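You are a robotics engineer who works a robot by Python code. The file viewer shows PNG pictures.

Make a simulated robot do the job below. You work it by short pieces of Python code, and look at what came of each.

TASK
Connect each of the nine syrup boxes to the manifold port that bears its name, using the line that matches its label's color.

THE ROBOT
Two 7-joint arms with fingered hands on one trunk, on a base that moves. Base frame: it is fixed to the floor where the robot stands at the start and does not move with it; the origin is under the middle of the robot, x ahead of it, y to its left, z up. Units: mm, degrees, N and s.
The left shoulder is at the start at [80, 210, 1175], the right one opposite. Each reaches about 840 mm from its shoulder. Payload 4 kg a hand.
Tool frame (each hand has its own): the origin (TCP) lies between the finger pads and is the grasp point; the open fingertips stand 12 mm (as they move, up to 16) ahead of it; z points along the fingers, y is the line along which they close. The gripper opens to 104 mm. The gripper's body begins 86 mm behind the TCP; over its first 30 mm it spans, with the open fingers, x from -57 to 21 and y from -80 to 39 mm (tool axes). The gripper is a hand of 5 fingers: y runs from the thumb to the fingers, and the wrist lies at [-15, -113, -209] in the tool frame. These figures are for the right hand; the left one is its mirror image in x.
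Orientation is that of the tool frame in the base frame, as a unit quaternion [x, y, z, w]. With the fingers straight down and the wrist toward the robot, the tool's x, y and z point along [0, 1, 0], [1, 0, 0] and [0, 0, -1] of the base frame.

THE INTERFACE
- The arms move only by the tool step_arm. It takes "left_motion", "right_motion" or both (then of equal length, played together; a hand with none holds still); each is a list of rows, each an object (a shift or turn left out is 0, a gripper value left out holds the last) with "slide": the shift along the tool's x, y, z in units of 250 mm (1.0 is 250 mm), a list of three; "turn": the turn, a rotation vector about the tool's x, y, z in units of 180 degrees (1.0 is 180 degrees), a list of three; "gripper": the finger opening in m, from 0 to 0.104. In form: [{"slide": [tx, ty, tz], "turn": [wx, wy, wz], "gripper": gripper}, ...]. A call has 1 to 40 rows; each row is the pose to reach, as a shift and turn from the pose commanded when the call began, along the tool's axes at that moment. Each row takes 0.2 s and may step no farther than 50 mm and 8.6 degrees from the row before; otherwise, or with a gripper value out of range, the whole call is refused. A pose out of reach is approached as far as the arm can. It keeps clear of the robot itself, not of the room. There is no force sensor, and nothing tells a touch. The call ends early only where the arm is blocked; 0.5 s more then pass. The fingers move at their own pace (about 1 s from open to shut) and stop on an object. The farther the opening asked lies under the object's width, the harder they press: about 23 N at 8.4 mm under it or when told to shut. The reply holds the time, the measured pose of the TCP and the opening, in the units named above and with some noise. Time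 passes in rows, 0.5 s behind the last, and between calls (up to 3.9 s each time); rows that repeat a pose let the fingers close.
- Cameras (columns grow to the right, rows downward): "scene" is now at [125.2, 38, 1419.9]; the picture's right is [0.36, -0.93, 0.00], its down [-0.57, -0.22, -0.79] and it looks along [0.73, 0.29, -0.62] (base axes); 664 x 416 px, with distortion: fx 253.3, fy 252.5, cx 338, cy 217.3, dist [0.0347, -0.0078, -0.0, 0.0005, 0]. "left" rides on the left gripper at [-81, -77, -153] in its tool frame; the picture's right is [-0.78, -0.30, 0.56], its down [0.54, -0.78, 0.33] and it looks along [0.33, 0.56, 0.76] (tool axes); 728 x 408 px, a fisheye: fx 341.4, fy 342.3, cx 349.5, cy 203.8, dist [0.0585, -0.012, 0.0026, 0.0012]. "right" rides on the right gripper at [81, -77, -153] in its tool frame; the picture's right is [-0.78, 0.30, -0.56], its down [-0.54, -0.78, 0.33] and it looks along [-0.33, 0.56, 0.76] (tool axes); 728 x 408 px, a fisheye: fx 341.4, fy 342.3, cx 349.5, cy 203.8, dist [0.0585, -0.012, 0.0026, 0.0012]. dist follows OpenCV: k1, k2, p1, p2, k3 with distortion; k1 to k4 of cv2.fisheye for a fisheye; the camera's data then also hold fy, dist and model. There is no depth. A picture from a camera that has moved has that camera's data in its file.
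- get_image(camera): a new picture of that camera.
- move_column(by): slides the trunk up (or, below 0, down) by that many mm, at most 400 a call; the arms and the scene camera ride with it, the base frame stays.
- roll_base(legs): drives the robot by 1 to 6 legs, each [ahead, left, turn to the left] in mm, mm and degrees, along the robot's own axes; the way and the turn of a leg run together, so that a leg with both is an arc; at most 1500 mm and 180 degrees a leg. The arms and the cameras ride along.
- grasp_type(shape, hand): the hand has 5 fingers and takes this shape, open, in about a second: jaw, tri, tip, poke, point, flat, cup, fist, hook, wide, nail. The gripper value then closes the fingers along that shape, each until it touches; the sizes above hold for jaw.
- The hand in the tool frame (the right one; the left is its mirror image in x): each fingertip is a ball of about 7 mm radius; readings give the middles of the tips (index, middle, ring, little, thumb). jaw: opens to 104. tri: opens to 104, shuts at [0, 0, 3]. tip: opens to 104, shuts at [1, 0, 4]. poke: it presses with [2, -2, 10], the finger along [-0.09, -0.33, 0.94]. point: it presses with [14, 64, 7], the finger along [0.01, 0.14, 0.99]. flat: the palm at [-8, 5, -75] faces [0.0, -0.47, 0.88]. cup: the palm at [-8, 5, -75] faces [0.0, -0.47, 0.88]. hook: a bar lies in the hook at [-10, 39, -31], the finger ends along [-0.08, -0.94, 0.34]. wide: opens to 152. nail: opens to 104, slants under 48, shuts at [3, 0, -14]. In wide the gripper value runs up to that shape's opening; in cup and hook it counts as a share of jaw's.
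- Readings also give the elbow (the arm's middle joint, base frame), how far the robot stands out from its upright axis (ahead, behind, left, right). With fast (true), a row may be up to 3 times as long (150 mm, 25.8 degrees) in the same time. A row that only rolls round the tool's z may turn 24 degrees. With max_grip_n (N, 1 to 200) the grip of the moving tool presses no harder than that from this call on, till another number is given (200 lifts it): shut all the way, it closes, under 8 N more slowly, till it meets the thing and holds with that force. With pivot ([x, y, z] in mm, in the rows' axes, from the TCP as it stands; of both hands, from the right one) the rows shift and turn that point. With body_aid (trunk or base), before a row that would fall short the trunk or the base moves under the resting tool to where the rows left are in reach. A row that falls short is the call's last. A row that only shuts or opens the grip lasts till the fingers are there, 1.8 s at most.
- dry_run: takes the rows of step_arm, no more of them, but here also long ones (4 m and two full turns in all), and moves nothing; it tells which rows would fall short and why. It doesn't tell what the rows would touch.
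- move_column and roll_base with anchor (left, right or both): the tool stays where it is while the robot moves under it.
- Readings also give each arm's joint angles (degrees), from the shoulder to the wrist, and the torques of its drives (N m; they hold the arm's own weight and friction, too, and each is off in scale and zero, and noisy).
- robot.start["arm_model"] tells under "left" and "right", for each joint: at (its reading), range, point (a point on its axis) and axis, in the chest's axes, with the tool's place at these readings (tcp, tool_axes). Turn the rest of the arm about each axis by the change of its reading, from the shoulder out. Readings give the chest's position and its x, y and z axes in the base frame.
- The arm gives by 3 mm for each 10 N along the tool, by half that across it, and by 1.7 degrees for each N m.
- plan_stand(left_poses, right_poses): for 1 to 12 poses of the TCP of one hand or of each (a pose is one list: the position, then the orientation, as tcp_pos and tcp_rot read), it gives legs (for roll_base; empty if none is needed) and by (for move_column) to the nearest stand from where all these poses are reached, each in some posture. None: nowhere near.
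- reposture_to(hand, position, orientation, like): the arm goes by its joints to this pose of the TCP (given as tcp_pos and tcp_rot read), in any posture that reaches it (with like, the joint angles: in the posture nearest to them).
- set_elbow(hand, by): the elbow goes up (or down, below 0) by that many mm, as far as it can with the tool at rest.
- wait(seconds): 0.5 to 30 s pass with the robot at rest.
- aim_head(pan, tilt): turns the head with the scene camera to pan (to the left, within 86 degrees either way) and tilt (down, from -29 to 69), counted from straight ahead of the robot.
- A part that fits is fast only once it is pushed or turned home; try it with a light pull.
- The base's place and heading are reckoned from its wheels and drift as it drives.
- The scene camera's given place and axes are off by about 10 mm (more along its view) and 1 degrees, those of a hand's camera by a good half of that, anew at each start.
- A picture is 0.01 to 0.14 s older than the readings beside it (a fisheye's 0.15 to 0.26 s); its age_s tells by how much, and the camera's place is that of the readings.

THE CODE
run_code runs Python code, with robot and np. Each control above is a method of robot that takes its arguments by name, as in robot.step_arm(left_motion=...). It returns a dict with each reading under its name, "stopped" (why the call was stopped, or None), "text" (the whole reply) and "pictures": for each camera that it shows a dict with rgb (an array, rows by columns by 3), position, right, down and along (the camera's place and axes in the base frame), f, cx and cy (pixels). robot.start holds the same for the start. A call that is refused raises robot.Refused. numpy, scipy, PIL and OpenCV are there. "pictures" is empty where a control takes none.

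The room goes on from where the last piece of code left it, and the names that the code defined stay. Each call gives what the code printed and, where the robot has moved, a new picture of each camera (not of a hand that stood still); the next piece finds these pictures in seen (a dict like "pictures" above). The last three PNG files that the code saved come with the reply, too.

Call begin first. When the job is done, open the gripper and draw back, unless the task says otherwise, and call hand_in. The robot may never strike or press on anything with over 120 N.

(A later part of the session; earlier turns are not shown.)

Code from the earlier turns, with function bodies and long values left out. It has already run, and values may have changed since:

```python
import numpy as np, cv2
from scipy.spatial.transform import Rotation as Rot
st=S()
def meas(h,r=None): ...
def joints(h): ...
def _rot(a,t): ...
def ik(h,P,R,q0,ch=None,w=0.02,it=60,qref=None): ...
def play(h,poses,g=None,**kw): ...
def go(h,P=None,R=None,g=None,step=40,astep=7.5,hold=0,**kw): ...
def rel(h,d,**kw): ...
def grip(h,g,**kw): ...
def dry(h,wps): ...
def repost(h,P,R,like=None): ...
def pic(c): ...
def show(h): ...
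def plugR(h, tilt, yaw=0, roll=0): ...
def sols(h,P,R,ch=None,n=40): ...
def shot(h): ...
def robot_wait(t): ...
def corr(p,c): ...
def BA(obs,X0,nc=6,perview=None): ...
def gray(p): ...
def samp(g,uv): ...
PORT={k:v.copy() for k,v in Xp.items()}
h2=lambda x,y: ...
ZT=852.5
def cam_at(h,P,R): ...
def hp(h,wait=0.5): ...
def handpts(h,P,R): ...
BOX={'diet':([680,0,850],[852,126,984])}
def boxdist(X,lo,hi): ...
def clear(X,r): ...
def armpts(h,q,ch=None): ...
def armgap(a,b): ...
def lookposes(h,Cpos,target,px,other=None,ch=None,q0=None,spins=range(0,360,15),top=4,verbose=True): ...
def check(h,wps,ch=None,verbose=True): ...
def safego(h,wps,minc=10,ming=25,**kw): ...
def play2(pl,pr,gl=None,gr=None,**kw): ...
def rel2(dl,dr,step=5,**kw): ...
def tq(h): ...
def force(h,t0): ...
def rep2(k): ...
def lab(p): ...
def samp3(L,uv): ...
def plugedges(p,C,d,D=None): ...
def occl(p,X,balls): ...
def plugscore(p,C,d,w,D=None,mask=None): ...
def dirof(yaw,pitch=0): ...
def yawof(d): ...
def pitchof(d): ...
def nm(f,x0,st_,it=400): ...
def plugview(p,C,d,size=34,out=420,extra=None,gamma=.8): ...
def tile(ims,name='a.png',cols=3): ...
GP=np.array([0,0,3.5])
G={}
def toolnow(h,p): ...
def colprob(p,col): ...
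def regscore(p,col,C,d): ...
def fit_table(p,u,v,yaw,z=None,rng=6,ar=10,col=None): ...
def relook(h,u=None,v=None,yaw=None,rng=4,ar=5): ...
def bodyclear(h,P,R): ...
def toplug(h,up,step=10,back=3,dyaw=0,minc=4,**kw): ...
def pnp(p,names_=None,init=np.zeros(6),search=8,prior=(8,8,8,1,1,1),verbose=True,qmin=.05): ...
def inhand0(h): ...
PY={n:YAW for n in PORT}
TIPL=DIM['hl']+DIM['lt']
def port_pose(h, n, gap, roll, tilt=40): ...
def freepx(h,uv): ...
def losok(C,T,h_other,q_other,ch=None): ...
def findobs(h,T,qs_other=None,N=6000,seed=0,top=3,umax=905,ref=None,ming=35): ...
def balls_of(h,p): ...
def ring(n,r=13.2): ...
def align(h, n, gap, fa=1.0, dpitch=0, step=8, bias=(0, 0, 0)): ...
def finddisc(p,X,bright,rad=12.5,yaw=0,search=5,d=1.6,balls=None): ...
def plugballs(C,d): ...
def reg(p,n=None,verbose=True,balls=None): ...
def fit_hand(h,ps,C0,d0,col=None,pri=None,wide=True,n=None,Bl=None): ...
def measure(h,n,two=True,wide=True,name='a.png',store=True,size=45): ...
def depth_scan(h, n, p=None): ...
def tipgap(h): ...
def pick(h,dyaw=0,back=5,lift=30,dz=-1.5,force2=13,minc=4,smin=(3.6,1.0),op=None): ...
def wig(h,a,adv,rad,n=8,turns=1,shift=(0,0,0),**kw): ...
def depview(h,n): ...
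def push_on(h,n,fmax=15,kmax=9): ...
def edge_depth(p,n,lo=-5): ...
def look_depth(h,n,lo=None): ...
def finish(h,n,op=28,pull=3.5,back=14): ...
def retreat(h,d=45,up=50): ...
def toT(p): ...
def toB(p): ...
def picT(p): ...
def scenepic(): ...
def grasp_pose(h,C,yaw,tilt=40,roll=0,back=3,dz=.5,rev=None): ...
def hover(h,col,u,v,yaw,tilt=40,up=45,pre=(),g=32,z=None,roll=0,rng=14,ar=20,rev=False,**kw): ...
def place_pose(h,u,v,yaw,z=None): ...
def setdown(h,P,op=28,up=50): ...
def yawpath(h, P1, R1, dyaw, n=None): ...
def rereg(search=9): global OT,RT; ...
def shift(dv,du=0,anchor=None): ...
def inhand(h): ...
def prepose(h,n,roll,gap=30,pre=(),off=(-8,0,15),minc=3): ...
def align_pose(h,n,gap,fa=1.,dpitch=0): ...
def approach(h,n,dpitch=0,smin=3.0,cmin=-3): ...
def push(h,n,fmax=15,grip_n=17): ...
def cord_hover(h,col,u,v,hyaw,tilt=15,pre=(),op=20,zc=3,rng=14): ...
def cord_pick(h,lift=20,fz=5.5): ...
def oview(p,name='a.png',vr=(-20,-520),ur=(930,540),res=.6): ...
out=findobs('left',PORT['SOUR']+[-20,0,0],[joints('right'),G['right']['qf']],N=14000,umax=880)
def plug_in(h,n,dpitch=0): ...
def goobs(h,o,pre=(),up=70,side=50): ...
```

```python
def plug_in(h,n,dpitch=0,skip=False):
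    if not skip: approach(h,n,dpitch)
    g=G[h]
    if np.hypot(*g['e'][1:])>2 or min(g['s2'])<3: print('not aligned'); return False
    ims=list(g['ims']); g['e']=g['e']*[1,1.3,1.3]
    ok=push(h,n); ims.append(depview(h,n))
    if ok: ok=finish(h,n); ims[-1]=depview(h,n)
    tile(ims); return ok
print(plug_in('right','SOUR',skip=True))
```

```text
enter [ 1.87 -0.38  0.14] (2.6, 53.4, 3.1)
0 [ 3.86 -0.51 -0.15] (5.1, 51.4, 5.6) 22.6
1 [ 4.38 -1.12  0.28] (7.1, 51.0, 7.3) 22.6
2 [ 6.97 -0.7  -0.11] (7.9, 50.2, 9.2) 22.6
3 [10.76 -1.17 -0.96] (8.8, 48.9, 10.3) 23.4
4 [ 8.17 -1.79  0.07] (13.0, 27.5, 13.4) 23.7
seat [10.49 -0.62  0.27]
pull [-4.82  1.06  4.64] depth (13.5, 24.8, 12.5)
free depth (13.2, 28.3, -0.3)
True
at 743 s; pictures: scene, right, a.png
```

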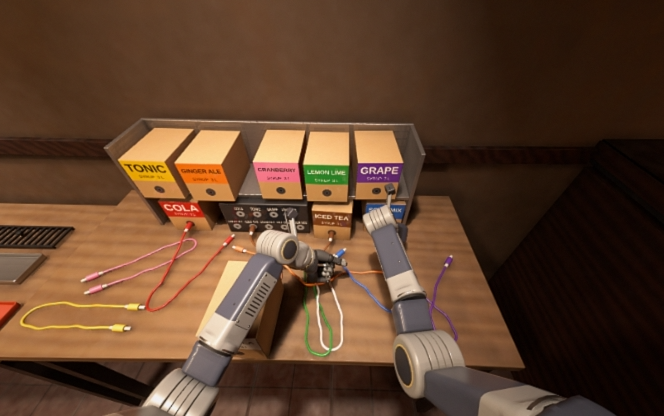

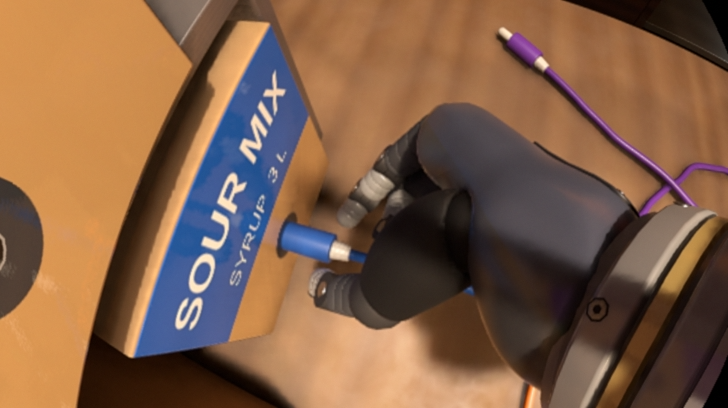

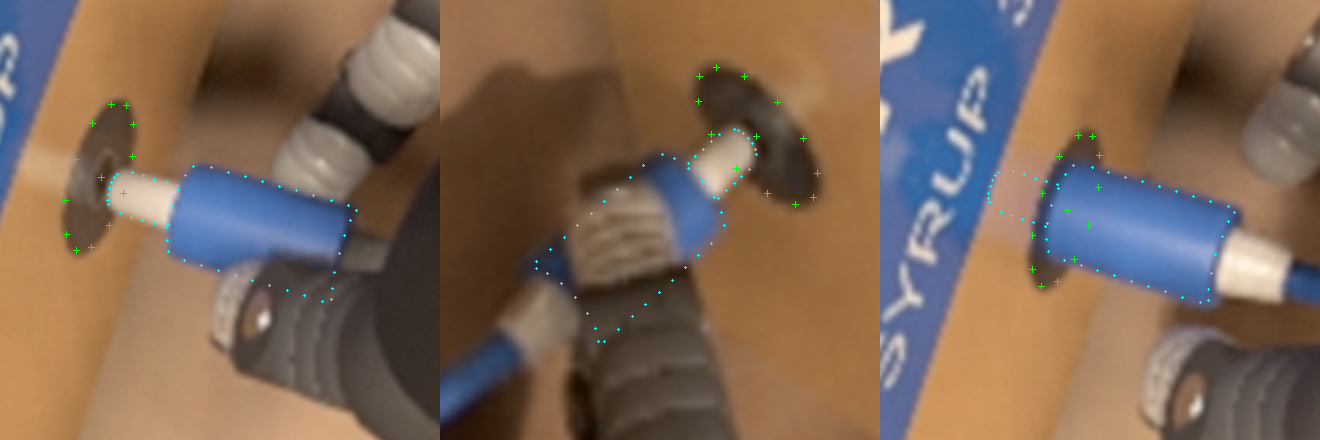

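```python
safego('left',[(st.cmd['left'][0]+[-10,50,80],None),([760,0,1100],plugR('left',50,-50,-25))],g=28)
retreat('right')
safego('right',[([740,-300,1010],plugR('right',40,10,15))])
pr_=hp('right'); pl_=hp('left',0)
oview(pr_,vr=(40,-400),ur=(980,640),res=.4)
```

```text
left clear (29, 'diet', 16) gap 68 ikerr 0.0 marg 21 q [ 42.  31. -40. 116.  33. -93.  85.] OK
right clear (21, 'rack', 1) gap 182 ikerr 0.0 marg 32 q [-21.  38.  14.  74. -33. -83. 113.] OK
right clear (75, 'rack', 0) gap 186 ikerr 0.0 marg 20 q [-31.  12.   9. 113. -33. -95. 108.] OK
at 751 s; pictures: scene, right, left, a.png
```

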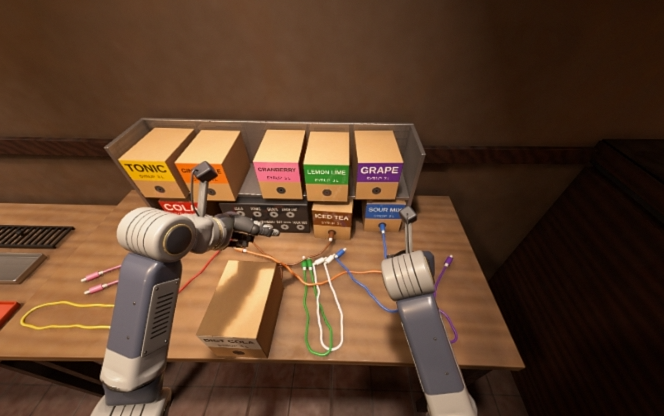

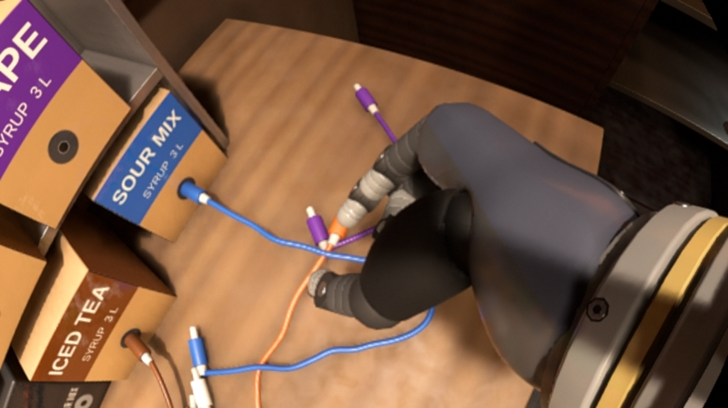

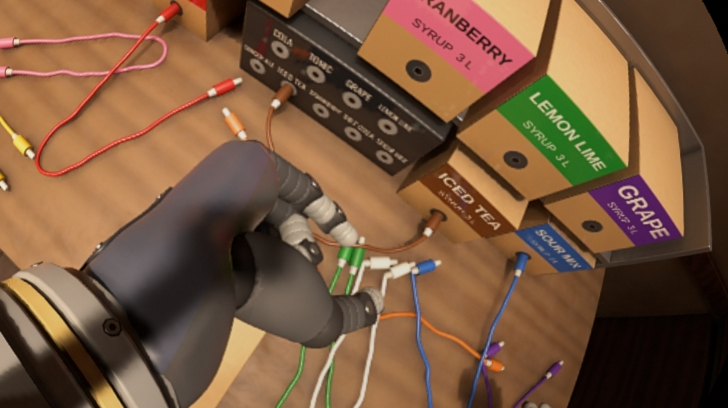

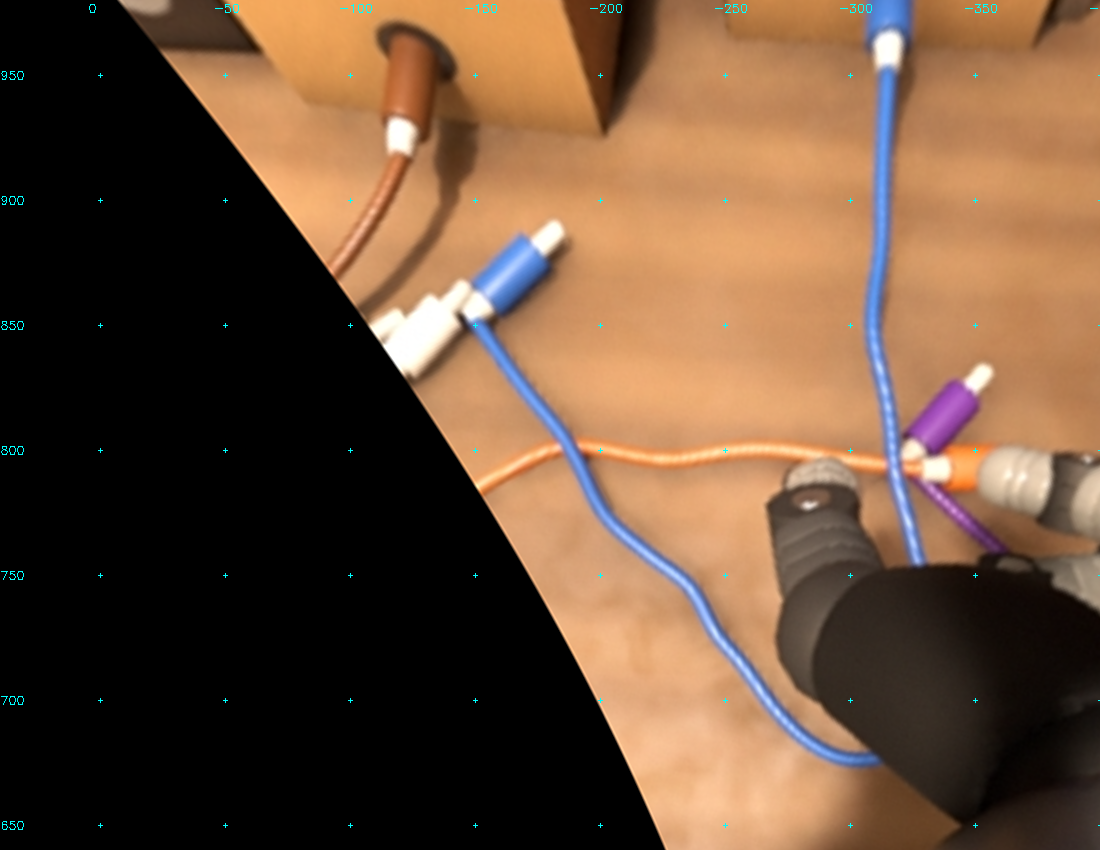

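```python
safego('right',[([720,-470,1040],plugR('right',40,15,20))])
im=hover('left','blue',871,-165,-50,tilt=22,pre=[([830,-120,1020],plugR('left',25,-50,0))],g=25)
g=G['left']; print(bodyclear('left',*grasp_pose('left',g['C'],g['yaw']-8,22))); tile([im]); show('left')
```

```text
right clear (143, 'table', 0) gap 248 ikerr 0.0 marg 20 q [ -5.  16.  28. 120.  -4. -95.  68.] OK
left clear (33, 'diet', 15) gap 191 ikerr 0.0 marg 24 q [ -0.  46. -62.  64.  -0. -75. 106.] OK
plug [ 868.76 -165.55  860.5 ] -45.7 score [3.6  0.74] tool-cmd [ 3.27 -0.77  0.75] [2.   0.94 0.65]
((np.float64(27.11163161725335), 'diet', 9), np.float64(0.06708453128970064))
left P [ 857.35 -176.46  909.9 ] cmdErr [2.   0.94 0.65] aErr [ 0.05 -0.07 -0.01] w 23.8 q [ -1.   46.4 -61.2  64.4  -0.5 -75.6 106.2] elb [ 543.93   68.38 1080.5 ]
at 756 s; pictures: scene, right, left, a.png
```

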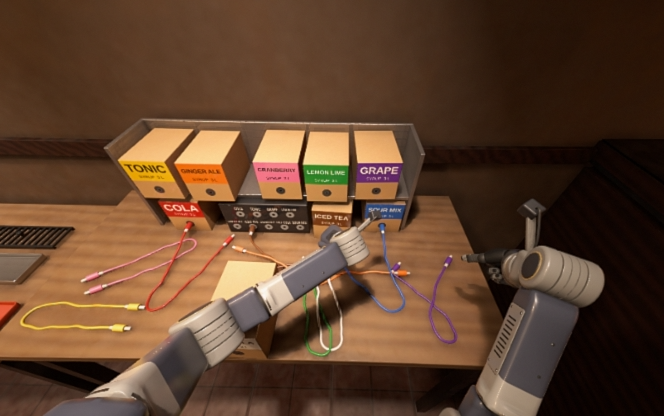

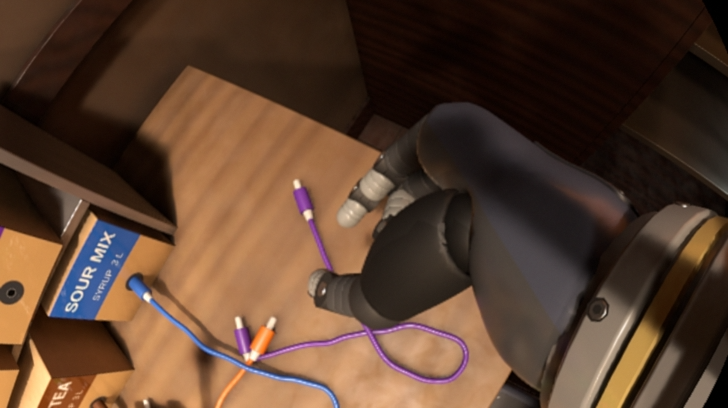

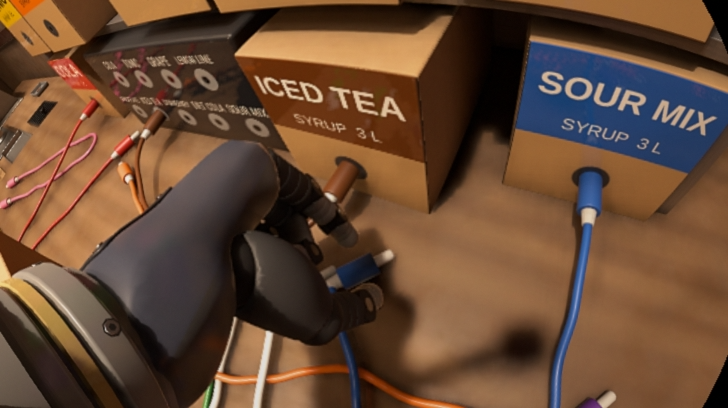

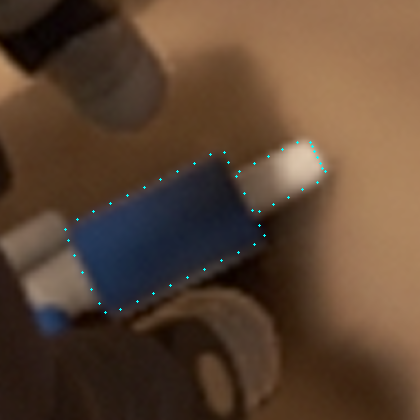

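```python
ok=pick('left',back=-2,op=23,dyaw=8,smin=(3.0,.5),lift=20,force2=10); print(ok)
if ok:
    P,R=place_pose('left',862,-238,-35)
    if safego('left',[(P+[0,0,18],R)],step=10,astep=4,minc=3):
        go('left',P+[0,0,-1],step=5); grip('left',36,max_grip_n=15); grip('left',36); rel('left',[0,0,35],step=10)
        p=hp('left'); oview(p,'b.png',vr=(-100,-340),ur=(940,760),res=.3)
```

```text
plug [ 868.42 -165.12  860.5 ] -46.0 score [3.96 0.82] tool-cmd [-0.83 -1.23  0.73] [-0.82  0.23  1.3 ]
plug [ 866.96 -165.35  860.5 ] -43.9 score [3.94 0.92] tool-cmd [-0.95  0.67 -0.59] [-1.64 -0.69 -0.79]
F [ 1.72 -0.13 -4.69] tips above axis -1.2 Ct [ 1.19 -2.5   1.78]
tip gaps 25.9 25.9 25.9
in hand [ 1.77 -2.95  2.38] [-0.91 -0.13  0.39] pitch -0.8 [4.34]
True
left clear (18, 'table', 0) gap 85 ikerr 0.1 marg 24 q [-30.  59. -53.  26.   1. -78. 132.] OK
at 772 s; pictures: scene, left, a.png, b.png
```

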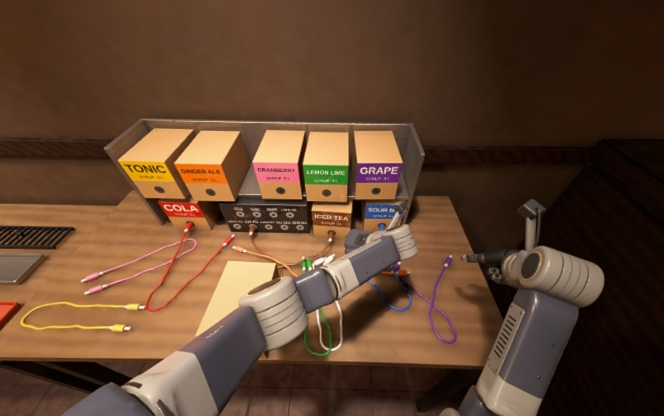

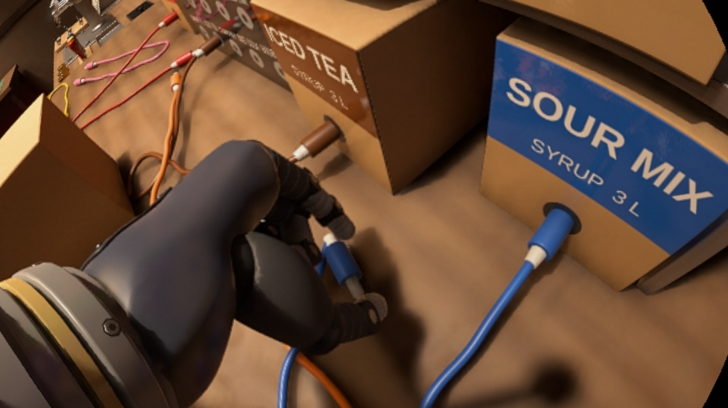

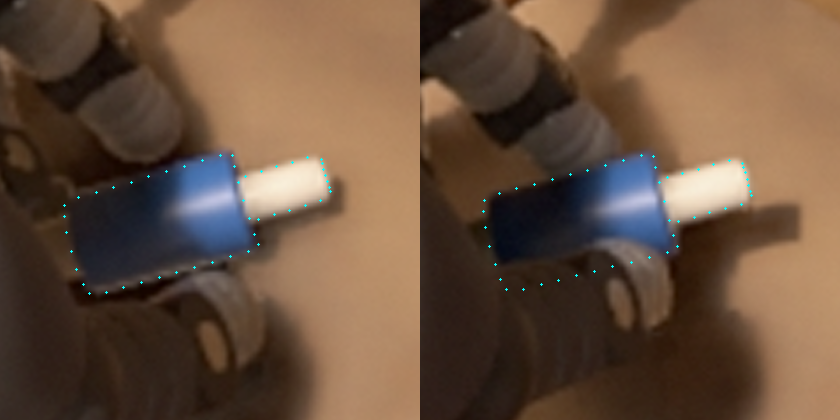

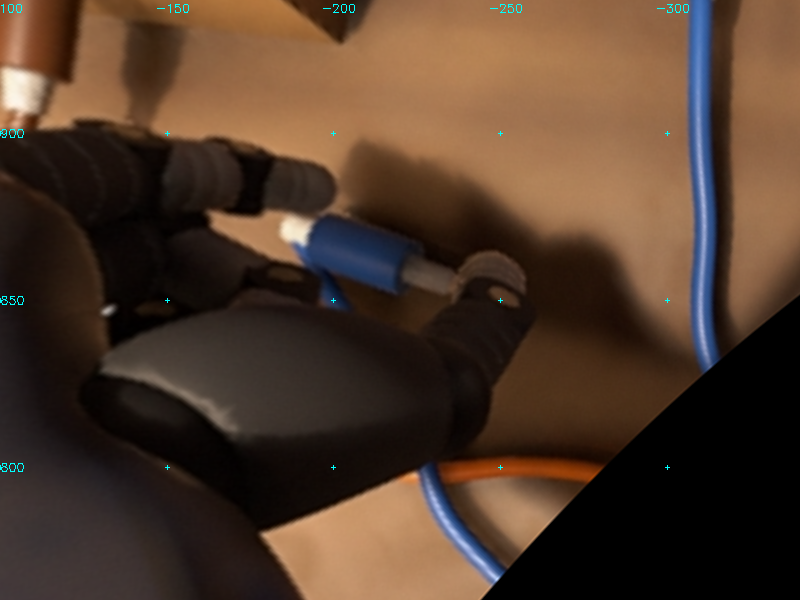

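```python
im=hover('left','blue',864,-210,-105,tilt=12,pre=[([850,-230,940],plugR('left',15,-70,0))],g=26,ar=15)
g=G['left']; print(bodyclear('left',*grasp_pose('left',g['C'],g['yaw'],12)))
ok=pick('left',back=3,op=25,smin=(3.0,.5),lift=22,force2=10); print(ok)
```

```text
left clear (32, 'iced', 2) gap 99 ikerr 0.0 marg 34 q [  7.  50. -64.  63.  31. -54.  40.] OK
plug [ 863.87 -208.8   860.5 ] -108.4 score [4.08 1.32] tool-cmd [0.32 1.84 2.67] [-0.98  2.3  -0.32]
((np.float64(21.633250291340914), 'iced', 2), np.float64(0.296396384473068))
plug [ 862.66 -209.54  860.5 ] -109.5 score [4.03 1.19] tool-cmd [-2.16 -0.71  1.16] [-0.83 -1.62 -1.06]
plug [ 864.82 -204.62  860.5 ] -95.2 score [3.38 0.8 ] tool-cmd [-1.29 -0.05  0.75] [-1.08 -0.83  1.29]
F [ 1.75 -1.68 -5.38] tips above axis -0.1 Ct [ 1.41 -0.19  3.14]
tip gaps 25.8 26.2 23.7
in hand [ 4.23 -0.88  1.45] [-0.97 -0.06  0.23] pitch -1.3 [3.76]
True
at 784 s; pictures: scene, left, a.png
```

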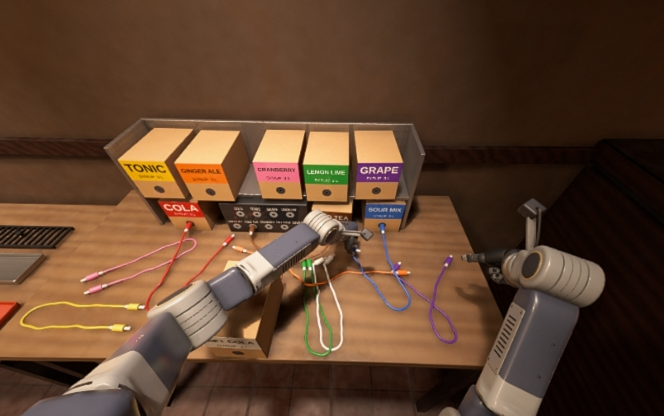

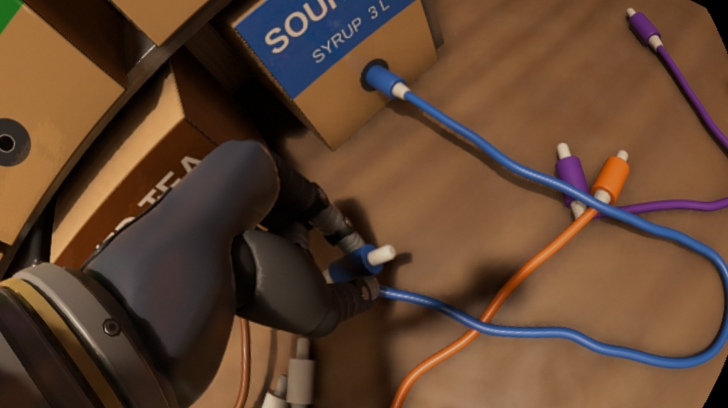

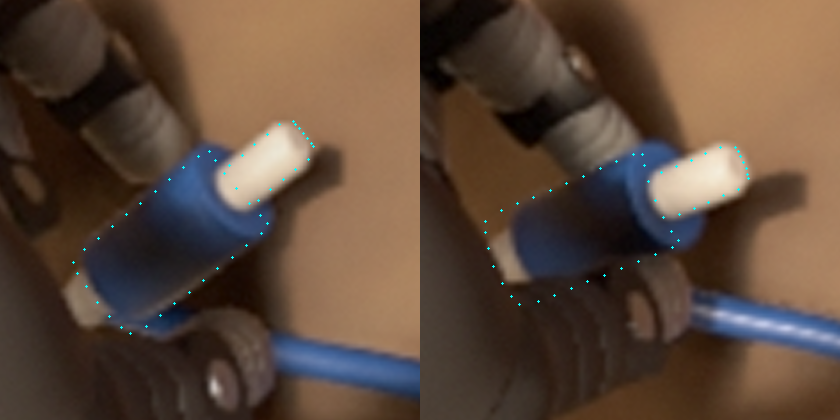

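```python
def level(h,u,v,yaw,t0_,t1=39,fz=3.0):
    g=G[h]; C=np.array([u,v,ZT+8.3]); ps=lambda tl:(C-plugR(h,tl,yaw,0)@GP,plugR(h,tl,yaw,0))
    P,R=ps(t0_)
    if not safego(h,[(P+[0,0,20],R)],step=10,astep=5,minc=3): raise RuntimeError('not moved')
    p=hp(h); off=.5*(p['T'][0]+meas(h)[0])-st.cmd[h][0]; tz=tq(h)
    go(h,P-off,R,step=3,max_grip_n=6); print('down',force(h,tz),round(tipgap(h),1))
    if t1!=t0_: play(h,[(ps(tl)[0]-off,ps(tl)[1]) for tl in np.linspace(t0_,t1,int(abs(t1-t0_)/3)+2)[1:]])
    p=hp(h); print('leaned',round(tipgap(h),1),p['T'][0]+p['T'][1]@GP)
    return p
p=level('left',868,-232,-35,12)
C_,y_,s_=fit_table(p,866,-230,-35,rng=8,ar=20,col='blue'); print(C_,y_,s_); tile([plugview(p,C_,dirof(y_))])
```

```text
left clear (11, 'iced', 2) gap 96 ikerr 0.0 marg 17 q [-31.  63. -54.  19.   8. -76. 116.] OK
down [0.18 0.03 0.34] 27.5
leaned 26.0 [ 866.76 -232.56  861.53]
[ 866.21 -231.68  860.5 ] -38.25932159663407 (np.float64(3.855623428222158), np.float32(1.4476285))
at 793 s; pictures: scene, left, a.png
```

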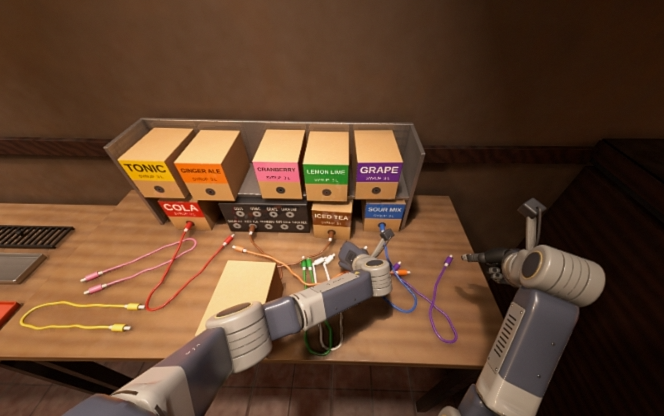

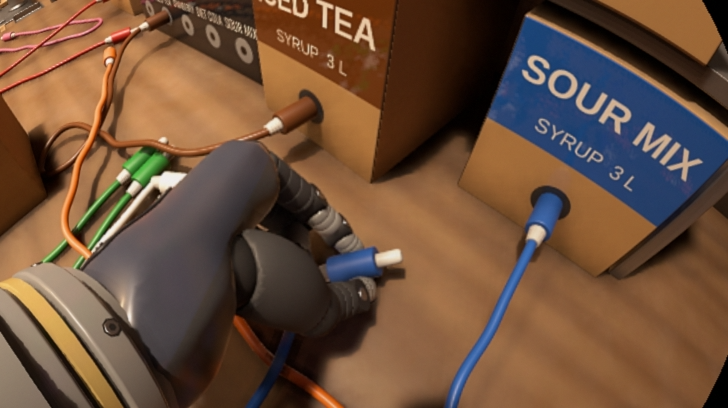

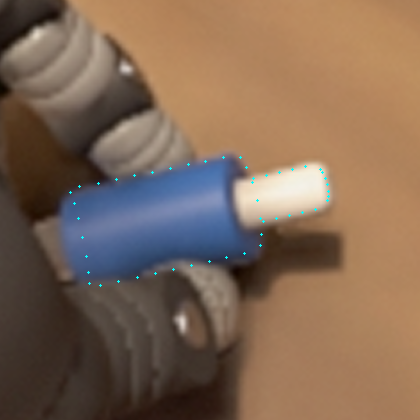

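```python
grip('left',22,max_grip_n=12); grip('left',22)
G['left'].update(tilt=39,z=None,roll=0,rev=False)
im=relook('left',866,-232,-38,rng=8,ar=30); print(st.r['left_gripper_width'],tipgap('left')); tile([im])
```

```text
plug [ 862.24 -224.85  860.5 ] -82.9 score [3.93 0.9 ] tool-cmd [-1.8   0.41 -0.49] [-1.55  0.02  0.07]
22.5 39.12888958301781
at 795 s; pictures: scene, left, a.png
```

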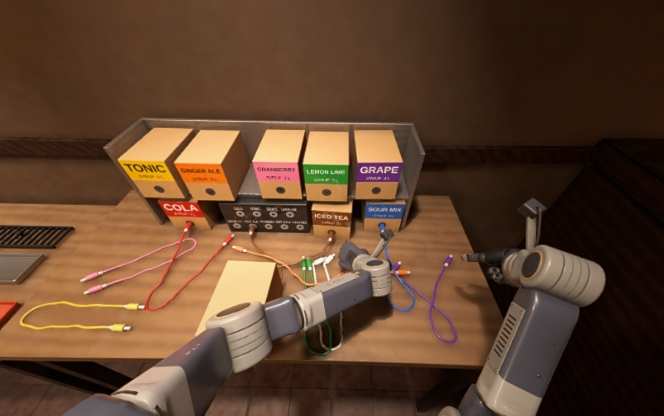

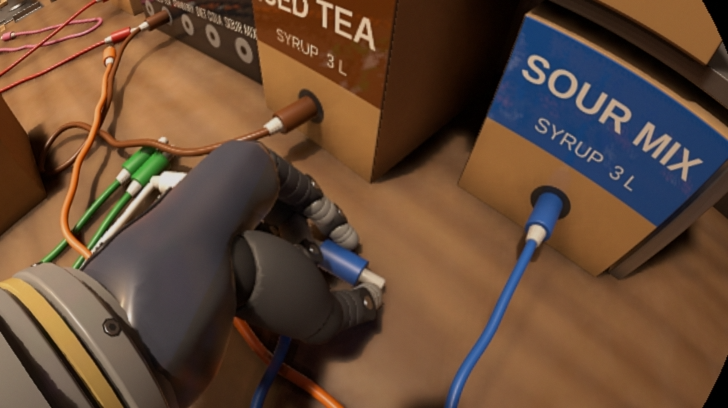

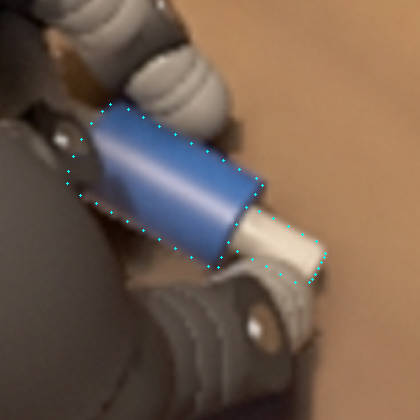

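```python
grip('left',40); rel('left',[0,0,22],step=6)
im=hover('left','blue',862,-222,-72,tilt=37,up=30,g=28,rng=14,ar=40,minc=3)
g=G['left']; dy=np.clip(-72-g['yaw'],0,16); print(dy,bodyclear('left',*grasp_pose('left',g['C'],g['yaw']+dy,37))); tile([im])
```

```text
left clear (20, 'diet', 16) gap 155 ikerr 0.0 marg 35 q [ 15.  43. -76.  70.   6. -44. 100.] OK
plug [ 866.26 -219.29  860.5 ] -98.0 score [4.44 1.17] tool-cmd [ 1.47  0.6  -0.77] [ 0.28  0.92 -1.9 ]
16.0 ((np.float64(19.606499976069088), 'diet', 11), np.float64(0.006908753360663671))
at 800 s; pictures: scene, left, a.png
```

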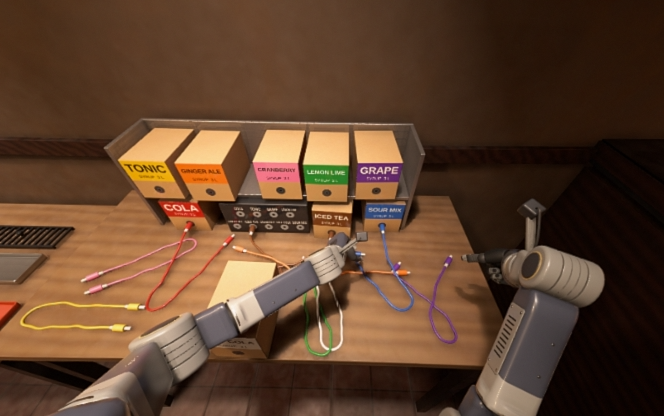

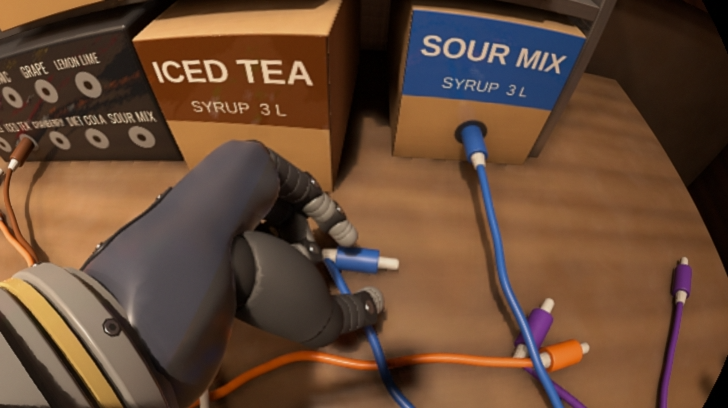

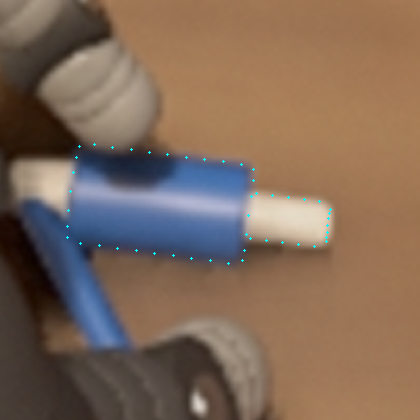

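```python
ok=pick('left',back=2,op=26,dyaw=20,smin=(3.0,.5),lift=30); print(ok)
```

```text
plug [ 865.42 -218.89  860.5 ] -97.6 score [4.61 1.11] tool-cmd [-0.82 -0.95 -0.77] [ 0.45 -1.46 -1.87]
plug [ 868.16 -213.39  860.5 ] -104.8 score [4.55 1.06] tool-cmd [-0.65  1.31  0.78] [-1.4   0.33 -0.66]
F [-1.12  0.93  0.41] tips above axis 0.5 Ct [0.82 3.23 3.55]
tip gaps 30.1 26.4 26.5
in hand [ 6.04 -1.12  0.47] [-0.83 -0.28  0.49] pitch 6.1 [4.45]
True
at 808 s; pictures: scene, left, a.png
```

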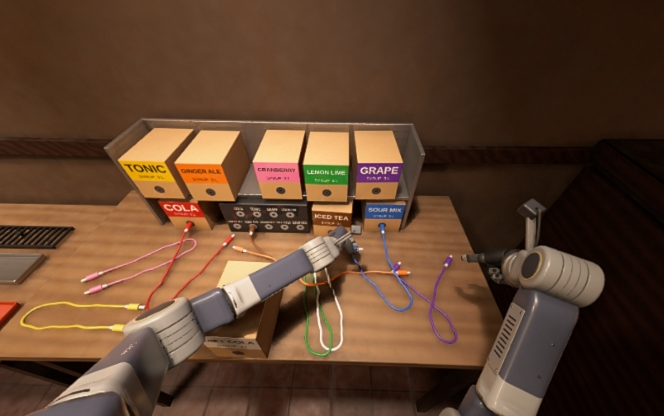

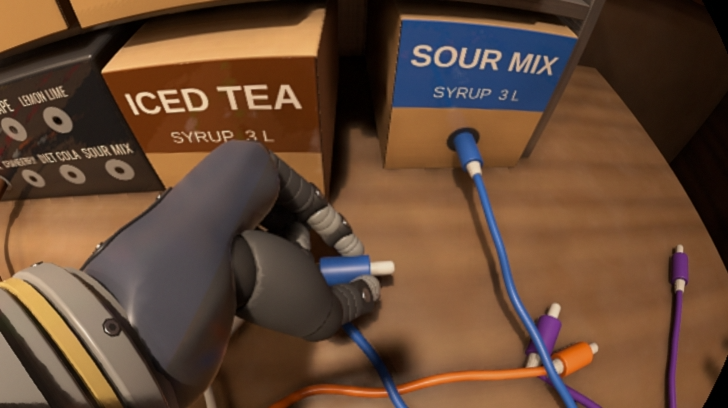

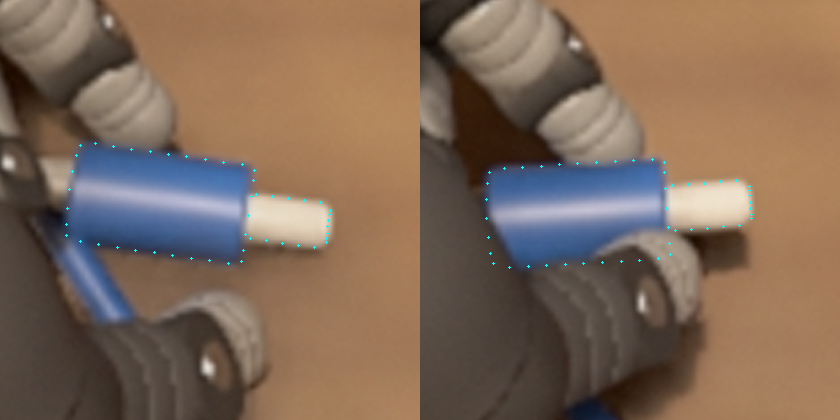

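```python
safego('left',[([850,-215,950],plugR('left',38,-50,-10)),([855,-110,965],plugR('left',40,-15,-28)),([875,-35,940],plugR('left',40,-5,-33))],step=12,astep=5); im=inhand('left')
prepose('left','mSOUR',-33,gap=25); im2=inhand('left'); tile([im,im2])
out=findobs('right',PORT['mSOUR']+[-20,0,0],[joints('left'),G['left']['qf']],N=14000,umax=880)
```

```text
left clear (8, 'diet', 9) gap 213 ikerr 0.0 marg 30 q [ 20.  38. -53.  78.   7. -79. 142.] OK
NOT MOVED
in hand [ 6.   -1.12  0.53] [-0.83 -0.29  0.48] [4.51] 26.5
final [ -4.  64. -42.  19.  21. -71. 141.] 0.0 (np.float64(-24.0), 'rack', 6)
left clear (1, 'rack', 13) gap 229 ikerr 0.0 marg 25 q [  4.  55. -48.  42.  20. -81. 146.] OK
NOT MOVED
in hand [ 6.02 -1.11  0.56] [-0.83 -0.29  0.48] [4.45] 26.5
1158 P [ 865. -381.  919.] cam [ 706. -445.  981.] q [  2.  34.  56.  45.  63. -78. -77.] 33 table 142
1231 P [ 846. -386.  917.] cam [ 690. -447.  989.] q [  1.  30.  51.  53.  63. -78. -74.] 38 table 149
1255 P [ 884. -354.  977.] cam [ 727. -438. 1014.] q [  1.  41.  58.  42.  63. -84. -78.] 37 rack 133
at 809 s; pictures: scene, a.png
```

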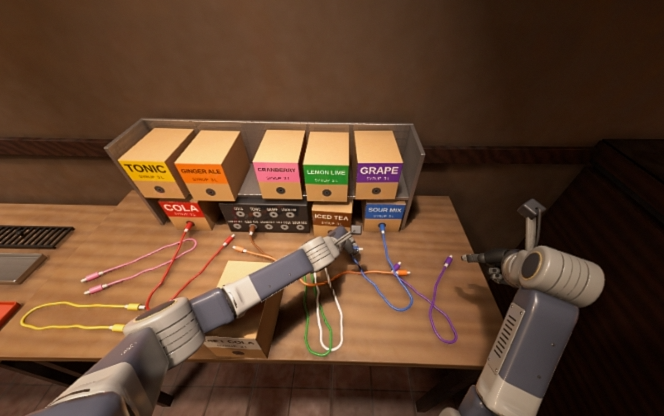

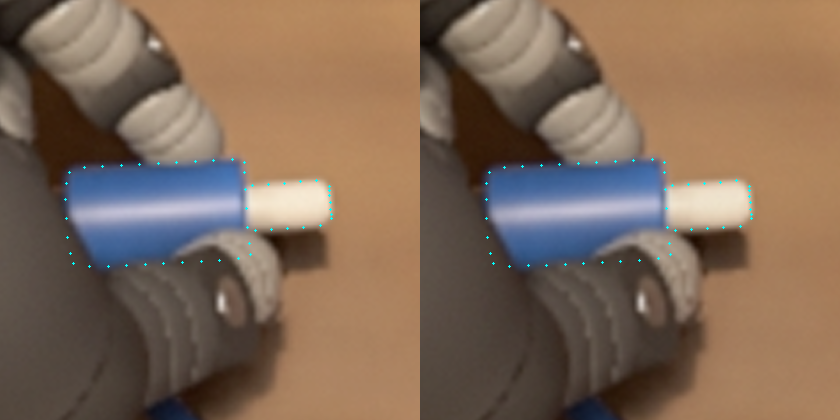

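```python
lib23=r'''
OBST={'TONIC':([976,306,1005],[1170,434,1140]),'GINGER':([963,155,1005],[1170,281,1140]),'CRAN':([969,-50,1005],[1170,76,1140]),'LEMON':([957,-188,1005],[1170,-62,1140]),'GRAPE':([964,-338,1005],[1170,-212,1140]),
'COLA':([981,283,850],[1170,409,984]),'manif':([962,-60,850],[1170,216,985]),'icedL':([936,-138,850],[1170,-77,984]),'icedR':([928,-201,850],[1170,-138,984]),'SOUR':([962,-376,850],[1170,-250,984]),
'panelR':([964,-402,850],[1250,-378,1200]),'panelL':([998,448,850],[1250,476,1200]),'shelf':([975,-400,985],[1250,475,1008]),'back':([1150,-400,850],[1250,475,1200]),'table':([550,-620,820],[1250,1500,ZT])}
def clear(X,r):
    ks=list(OBST)+list(BOX); B=[OBST.get(k) or BOX[k] for k in ks]; lo=np.array([b[0] for b in B],float)[:,None]; hi=np.array([b[1] for b in B],float)[:,None]
    D=np.linalg.norm(np.maximum(np.maximum(lo-X[None],X[None]-hi),0),axis=2)-r[None]; i,j=np.unravel_index(D.argmin(),D.shape)
    return float(D[i,j]),ks[i],int(j)
def losok(C,T,h_other,q_other,ch=None):
    L=np.linalg.norm(T-C); X=C+(T-C)*np.linspace(0,1-28/L,40)[:,None]
    for lo,hi in list(BOX.values())+[OBST[k] for k in ('icedL','icedR','LEMON','CRAN','GINGER','GRAPE')]:
        if boxdist(X,lo,hi).min()<9: return False
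    A,r=armpts(h_other,q_other,ch); idx=np.arange(len(A))>1
    return (np.linalg.norm(X[:,None]-A[idx][None],axis=2)-r[idx]).min()>3
def port_pose(h,n,gap,roll,tilt=40,dpitch=0):
    g=G[h]; a=dirof(PY[n],dpitch); R0=plugR(h,tilt,PY[n],roll)
    R=Rot.align_vectors([a],[R0@g['dt']])[0].as_matrix()@R0
    return PORT[n]-dirof(PY[n])*gap-a*TIPL-R@g['Ct'],R
def prepose(h,n,roll,gap=30,pre=(),off=(-8,0,15),minc=3,dpitch=0):
    P,R=port_pose(h,n,gap,roll,dpitch=dpitch); Pf,Rf=port_pose(h,n,-16,roll,dpitch=dpitch); qf,e=ik(h,Pf,Rf,joints(h)); print('final',qf.round(),round(e,1),bodyclear(h,Pf,Rf)[0])
    ok=safego(h,list(pre)+[(P+np.array(off),R),(P,R)],minc=minc,step=15,astep=5)
    if not ok: raise RuntimeError('not moved')
    G[h]['qf']=ik(h,Pf,Rf,joints(h))[0]; return ok
def options(h,n,rolls,dps=(0,7),gap=-16):
    for roll in rolls:
        for dp in dps:
            P,R=port_pose(h,n,gap,roll,dpitch=dp); c,e=bodyclear(h,P,R); X,r=handpts(h,P,R); c2=clear(X[2:7],r[2:7])
            print(roll,dp,'body',round(c[0]),c[1:],'ik',round(e,1),'fingers',round(c2[0]),c2[1:],'cam',X[13].round())
'''
exec(lib23)
options('left','mSOUR',(-20,-33,-45),gap=-7)
```

```text
-20 0 body -17 ('CRAN', 6) ik 0.0 fingers 25 ('manif', 0) cam [ 962.  -49. 1088.]
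-20 7 body 2 ('LEMON', 6) ik 0.0 fingers 20 ('table', 3) cam [ 937.  -45. 1086.]
-33 0 body -18 ('CRAN', 6) ik 0.1 fingers 21 ('table', 0) cam [ 963.   -2. 1087.]
-33 7 body 6 ('CRAN', 6) ik 0.0 fingers 15 ('table', 0) cam [ 939.    1. 1084.]
-45 0 body -20 ('CRAN', 6) ik 0.0 fingers 12 ('table', 0) cam [ 965.   39. 1077.]
-45 7 body 3 ('CRAN', 6) ik 0.0 fingers 6 ('table', 0) cam [ 942.   41. 1074.]
at 809 s; pictures: none, as the robot has not moved
```

```python
ok=safego('left',[([850,-215,960],plugR('left',36,-50,-10)),([860,-110,975],plugR('left',34,-10,-28)),([885,-35,945],plugR('left',32,0,-33))],step=12,astep=5); im=inhand('left')
options('left','mSOUR',(-33,),gap=-7)
prepose('left','mSOUR',-33,gap=25,dpitch=7); im2=inhand('left'); tile([im,im2])
out=findobs('right',PORT['mSOUR']+[-20,0,0],[joints('left')],N=14000,umax=880)
```

```text
left clear (20, 'icedR', 2) gap 211 ikerr 0.0 marg 25 q [ 16.  45. -51.  71.  14. -84. 140.] OK
in hand [ 6.21 -1.81  0.83] [-0.84 -0.27  0.48] [4.36] 25.7
-33 0 body -17 ('CRAN', 6) ik 0.0 fingers 21 ('table', 0) cam [ 962.   -1. 1087.]
-33 7 body 8 ('CRAN', 6) ik 0.1 fingers 15 ('table', 0) cam [ 937.    1. 1084.]
final [  2.  56. -46.  35.  17. -69. 146.] 0.2 (-1.3226376109807916, 'CRAN', 6)
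left clear (4, 'table', 0) gap 329 ikerr 0.0 marg 24 q [  9.  49. -48.  51.  14. -76. 148.] OK
in hand [ 6.44 -2.15  0.92] [-0.84 -0.24  0.49] [4.06] 25.7
450 P [ 856. -117.  923.] cam [ 862. -223. 1071.] q [-26.  37.  28.  59.  21. -70.  66.] 34 table 45
455 P [ 841. -155.  916.] cam [ 839. -252. 1069.] q [-26.  30.  26.  70.  15. -72.  81.] 29 table 78
456 P [ 833. -113.  933.] cam [ 801. -247. 1052.] q [-33.  21.  27.  74.  30. -55.  90.] 35 table 38
at 817 s; pictures: scene, left, a.png
```

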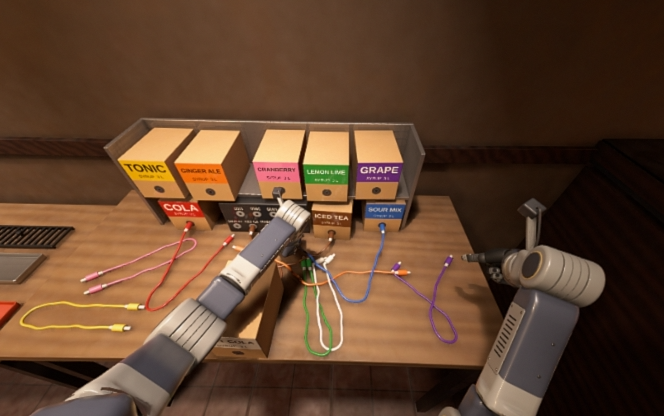

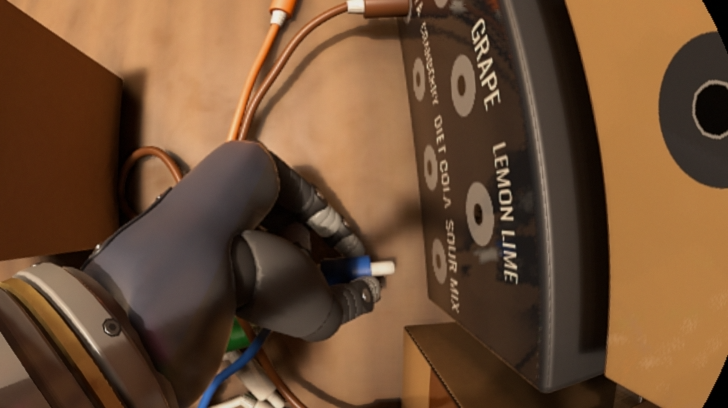

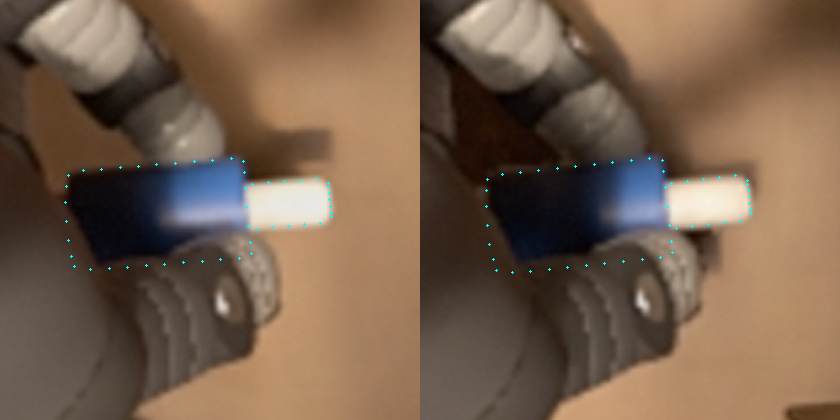

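```python
if goobs('right',out[1]):
    print(approach('left','mSOUR',dpitch=7,cmin=-14))
```

```text
right clear (29, 'table', 2) gap 78 ikerr 0.0 marg 18 q [-25.  30.  23.  70.  16. -72.  82.] OK
 reg left 6 seen [-1.  -0.7 -0.4 -0.1 -0.1  0. ]; reg right 11 seen [ 2.4  0.2  0.5  0.   0.  -0. ];
tip-port [-26.43  -1.08  -2.59] yaw/pitch -1.8 5.5 score [3.87, 3.67] Ct [ 7.32 -0.99  2.45] dt [-0.81 -0.28  0.51] w 12.9
left clear (6, 'table', 0) gap 80 ikerr 0.0 marg 22 q [  5.  51. -46.  45.  13. -73. 150.] OK
final clearance 0 ('CRAN', 6) reach True
 reg left 6 seen [-0.1 -1.3 -0.3 -0.2  0.  -0.1]; reg right 8 seen [ 2.3  0.2  0.4  0.   0.  -0. ];
tip-port [-5.66  0.01  0.78] yaw/pitch 0.8 6.9 score [3.83, 3.32] Ct [ 7.01 -1.21  1.91] dt [-0.82 -0.27  0.5 ] w 12.8
True
at 826 s; pictures: scene, right, left, a.png
```

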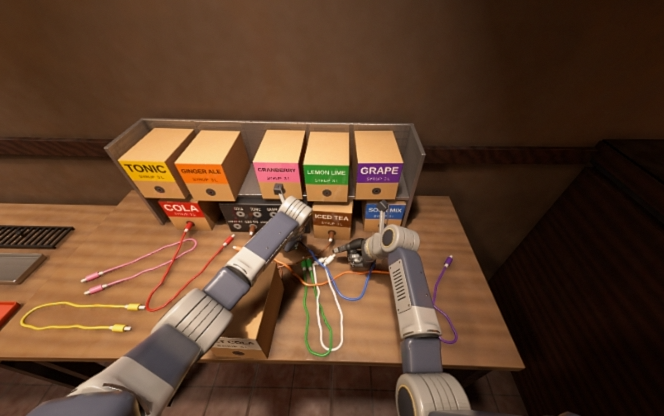

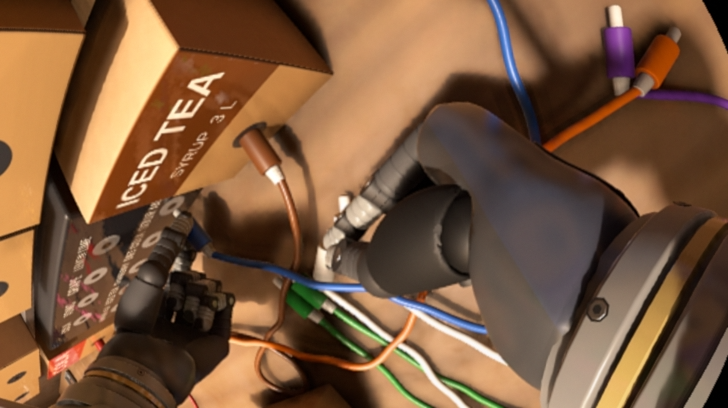

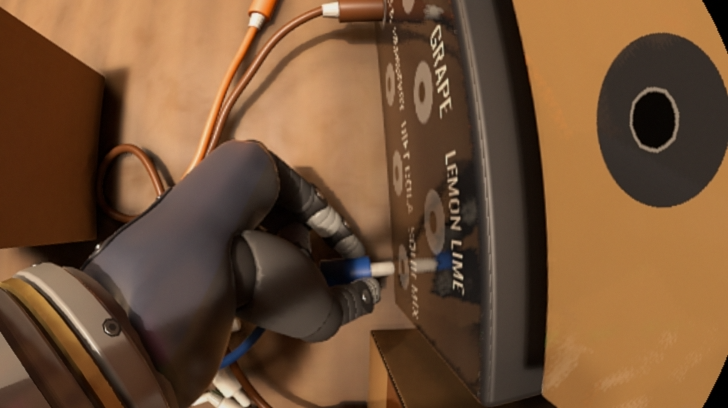

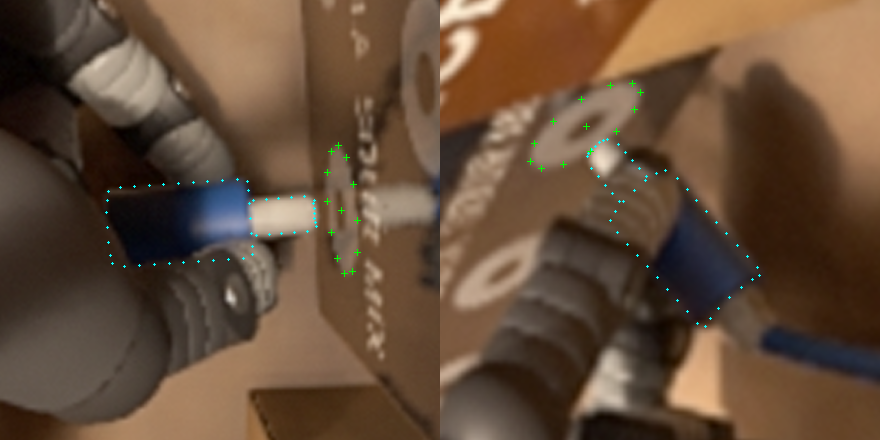

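```python
lib24=r'''
def enter(h,n,upto=6.2):
    g=G[h]; a=dirof(PY[n]); ev=np.cross([0,0,1],a); e=g['e']; d=g['dw']; lat=d-a*(d@a); big=np.linalg.norm(lat)>.05
    rel(h,a*(-e[0]-1.5)-ev*e[1]*.9-np.array([0,0,e[2]*.9])-lat*2); robot_wait(.5); g['t0']=tq(h)
    wig(h,a,5,.7,n=6); F=force(h,g['t0']); dd=look_depth(h,n); print('enter',F,dd)
    if big:
        lever=(g['Ct']+g['dt']*TIPL-GP)@g['dt']-2; P,R=st.cmd[h]
        play(h,[(P+(lat*lever+a*1.5)*k/5,R) for k in range(1,6)])
        piv=g['Ct']-g['dt']*((g['Ct']-GP)@g['dt']); s_=(g['Ct']-piv)@g['dt']; g['dt']=R.T@a; g['Ct']=piv+s_*g['dt']
        F=force(h,g['t0']); dd=look_depth(h,n); print('straight',F,dd)
    for k in range(4):
        if dd[0]>=upto and dd[2]>=upto-1: break
        if dd[0]<2 and F@a>4.5: print('missed'); return False
        lt=F-a*(F@a); wig(h,a,2.5,1.4,shift=-np.clip(lt*.35,-1,1)); F=force(h,g['t0']); dd=look_depth(h,n); print(k,F,dd)
    tile([depview(h,n)]); return dd[0]>=upto-.7
def regrip(h,n,roll,tilt=40,back=4.5,grip_n=17):
    g=G[h]; a=dirof(PY[n]); F=force(h,g['t0']); rel(h,-a*max(0,F@a)/1.6-np.clip((F-a*(F@a))*.5,-1.5,1.5))
    grip(h,30); grip(h,30); d=look_depth(h,n,2); print('released',d)
    if d[0]<4.5: tile([depview(h,n)]); raise RuntimeError('plug slid out')
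    R=plugR(h,tilt,PY[n],roll); C=PORT[n]+a*(d[0]-TIPL)+[0,0,-.7]; P=C-a*back-R@GP; off=g['pd']['T'][0]-st.cmd[h][0]
    c=bodyclear(h,P,R); print('regrip clearance',c[0])
    if c[0][0]<0: raise RuntimeError('clearance')
    go(h,P-off,R,step=4,astep=3); d=look_depth(h,n,2); Pt,Rt=g['pd']['T']; C=PORT[n]+a*(d[0]-TIPL)+[0,0,-.7]; err=C-a*back-(Pt+Rt@GP); print('before closing',d,err)
    if np.linalg.norm(err)>1.2: rel(h,err); Pt=Pt+err
    g['t0']=tq(h); grip(h,0,max_grip_n=7); grip(h,0,max_grip_n=grip_n); g['Ct'],g['dt']=Rt.T@(C-Pt),Rt.T@a; print(force(h,g['t0']),round(tipgap(h),1),look_depth(h,n,2)); tile([depview(h,n)])
'''
exec(lib24)
if enter('left','mSOUR'): regrip('left','mSOUR',-33)
```

```text
enter [ 4.94 -0.14 -0.45] (-1.1, 34.2, 2.4)
straight [6.25 0.2  1.16] (-0.1, 41.5, 2.7)
missed
at 834 s; pictures: scene, left
```

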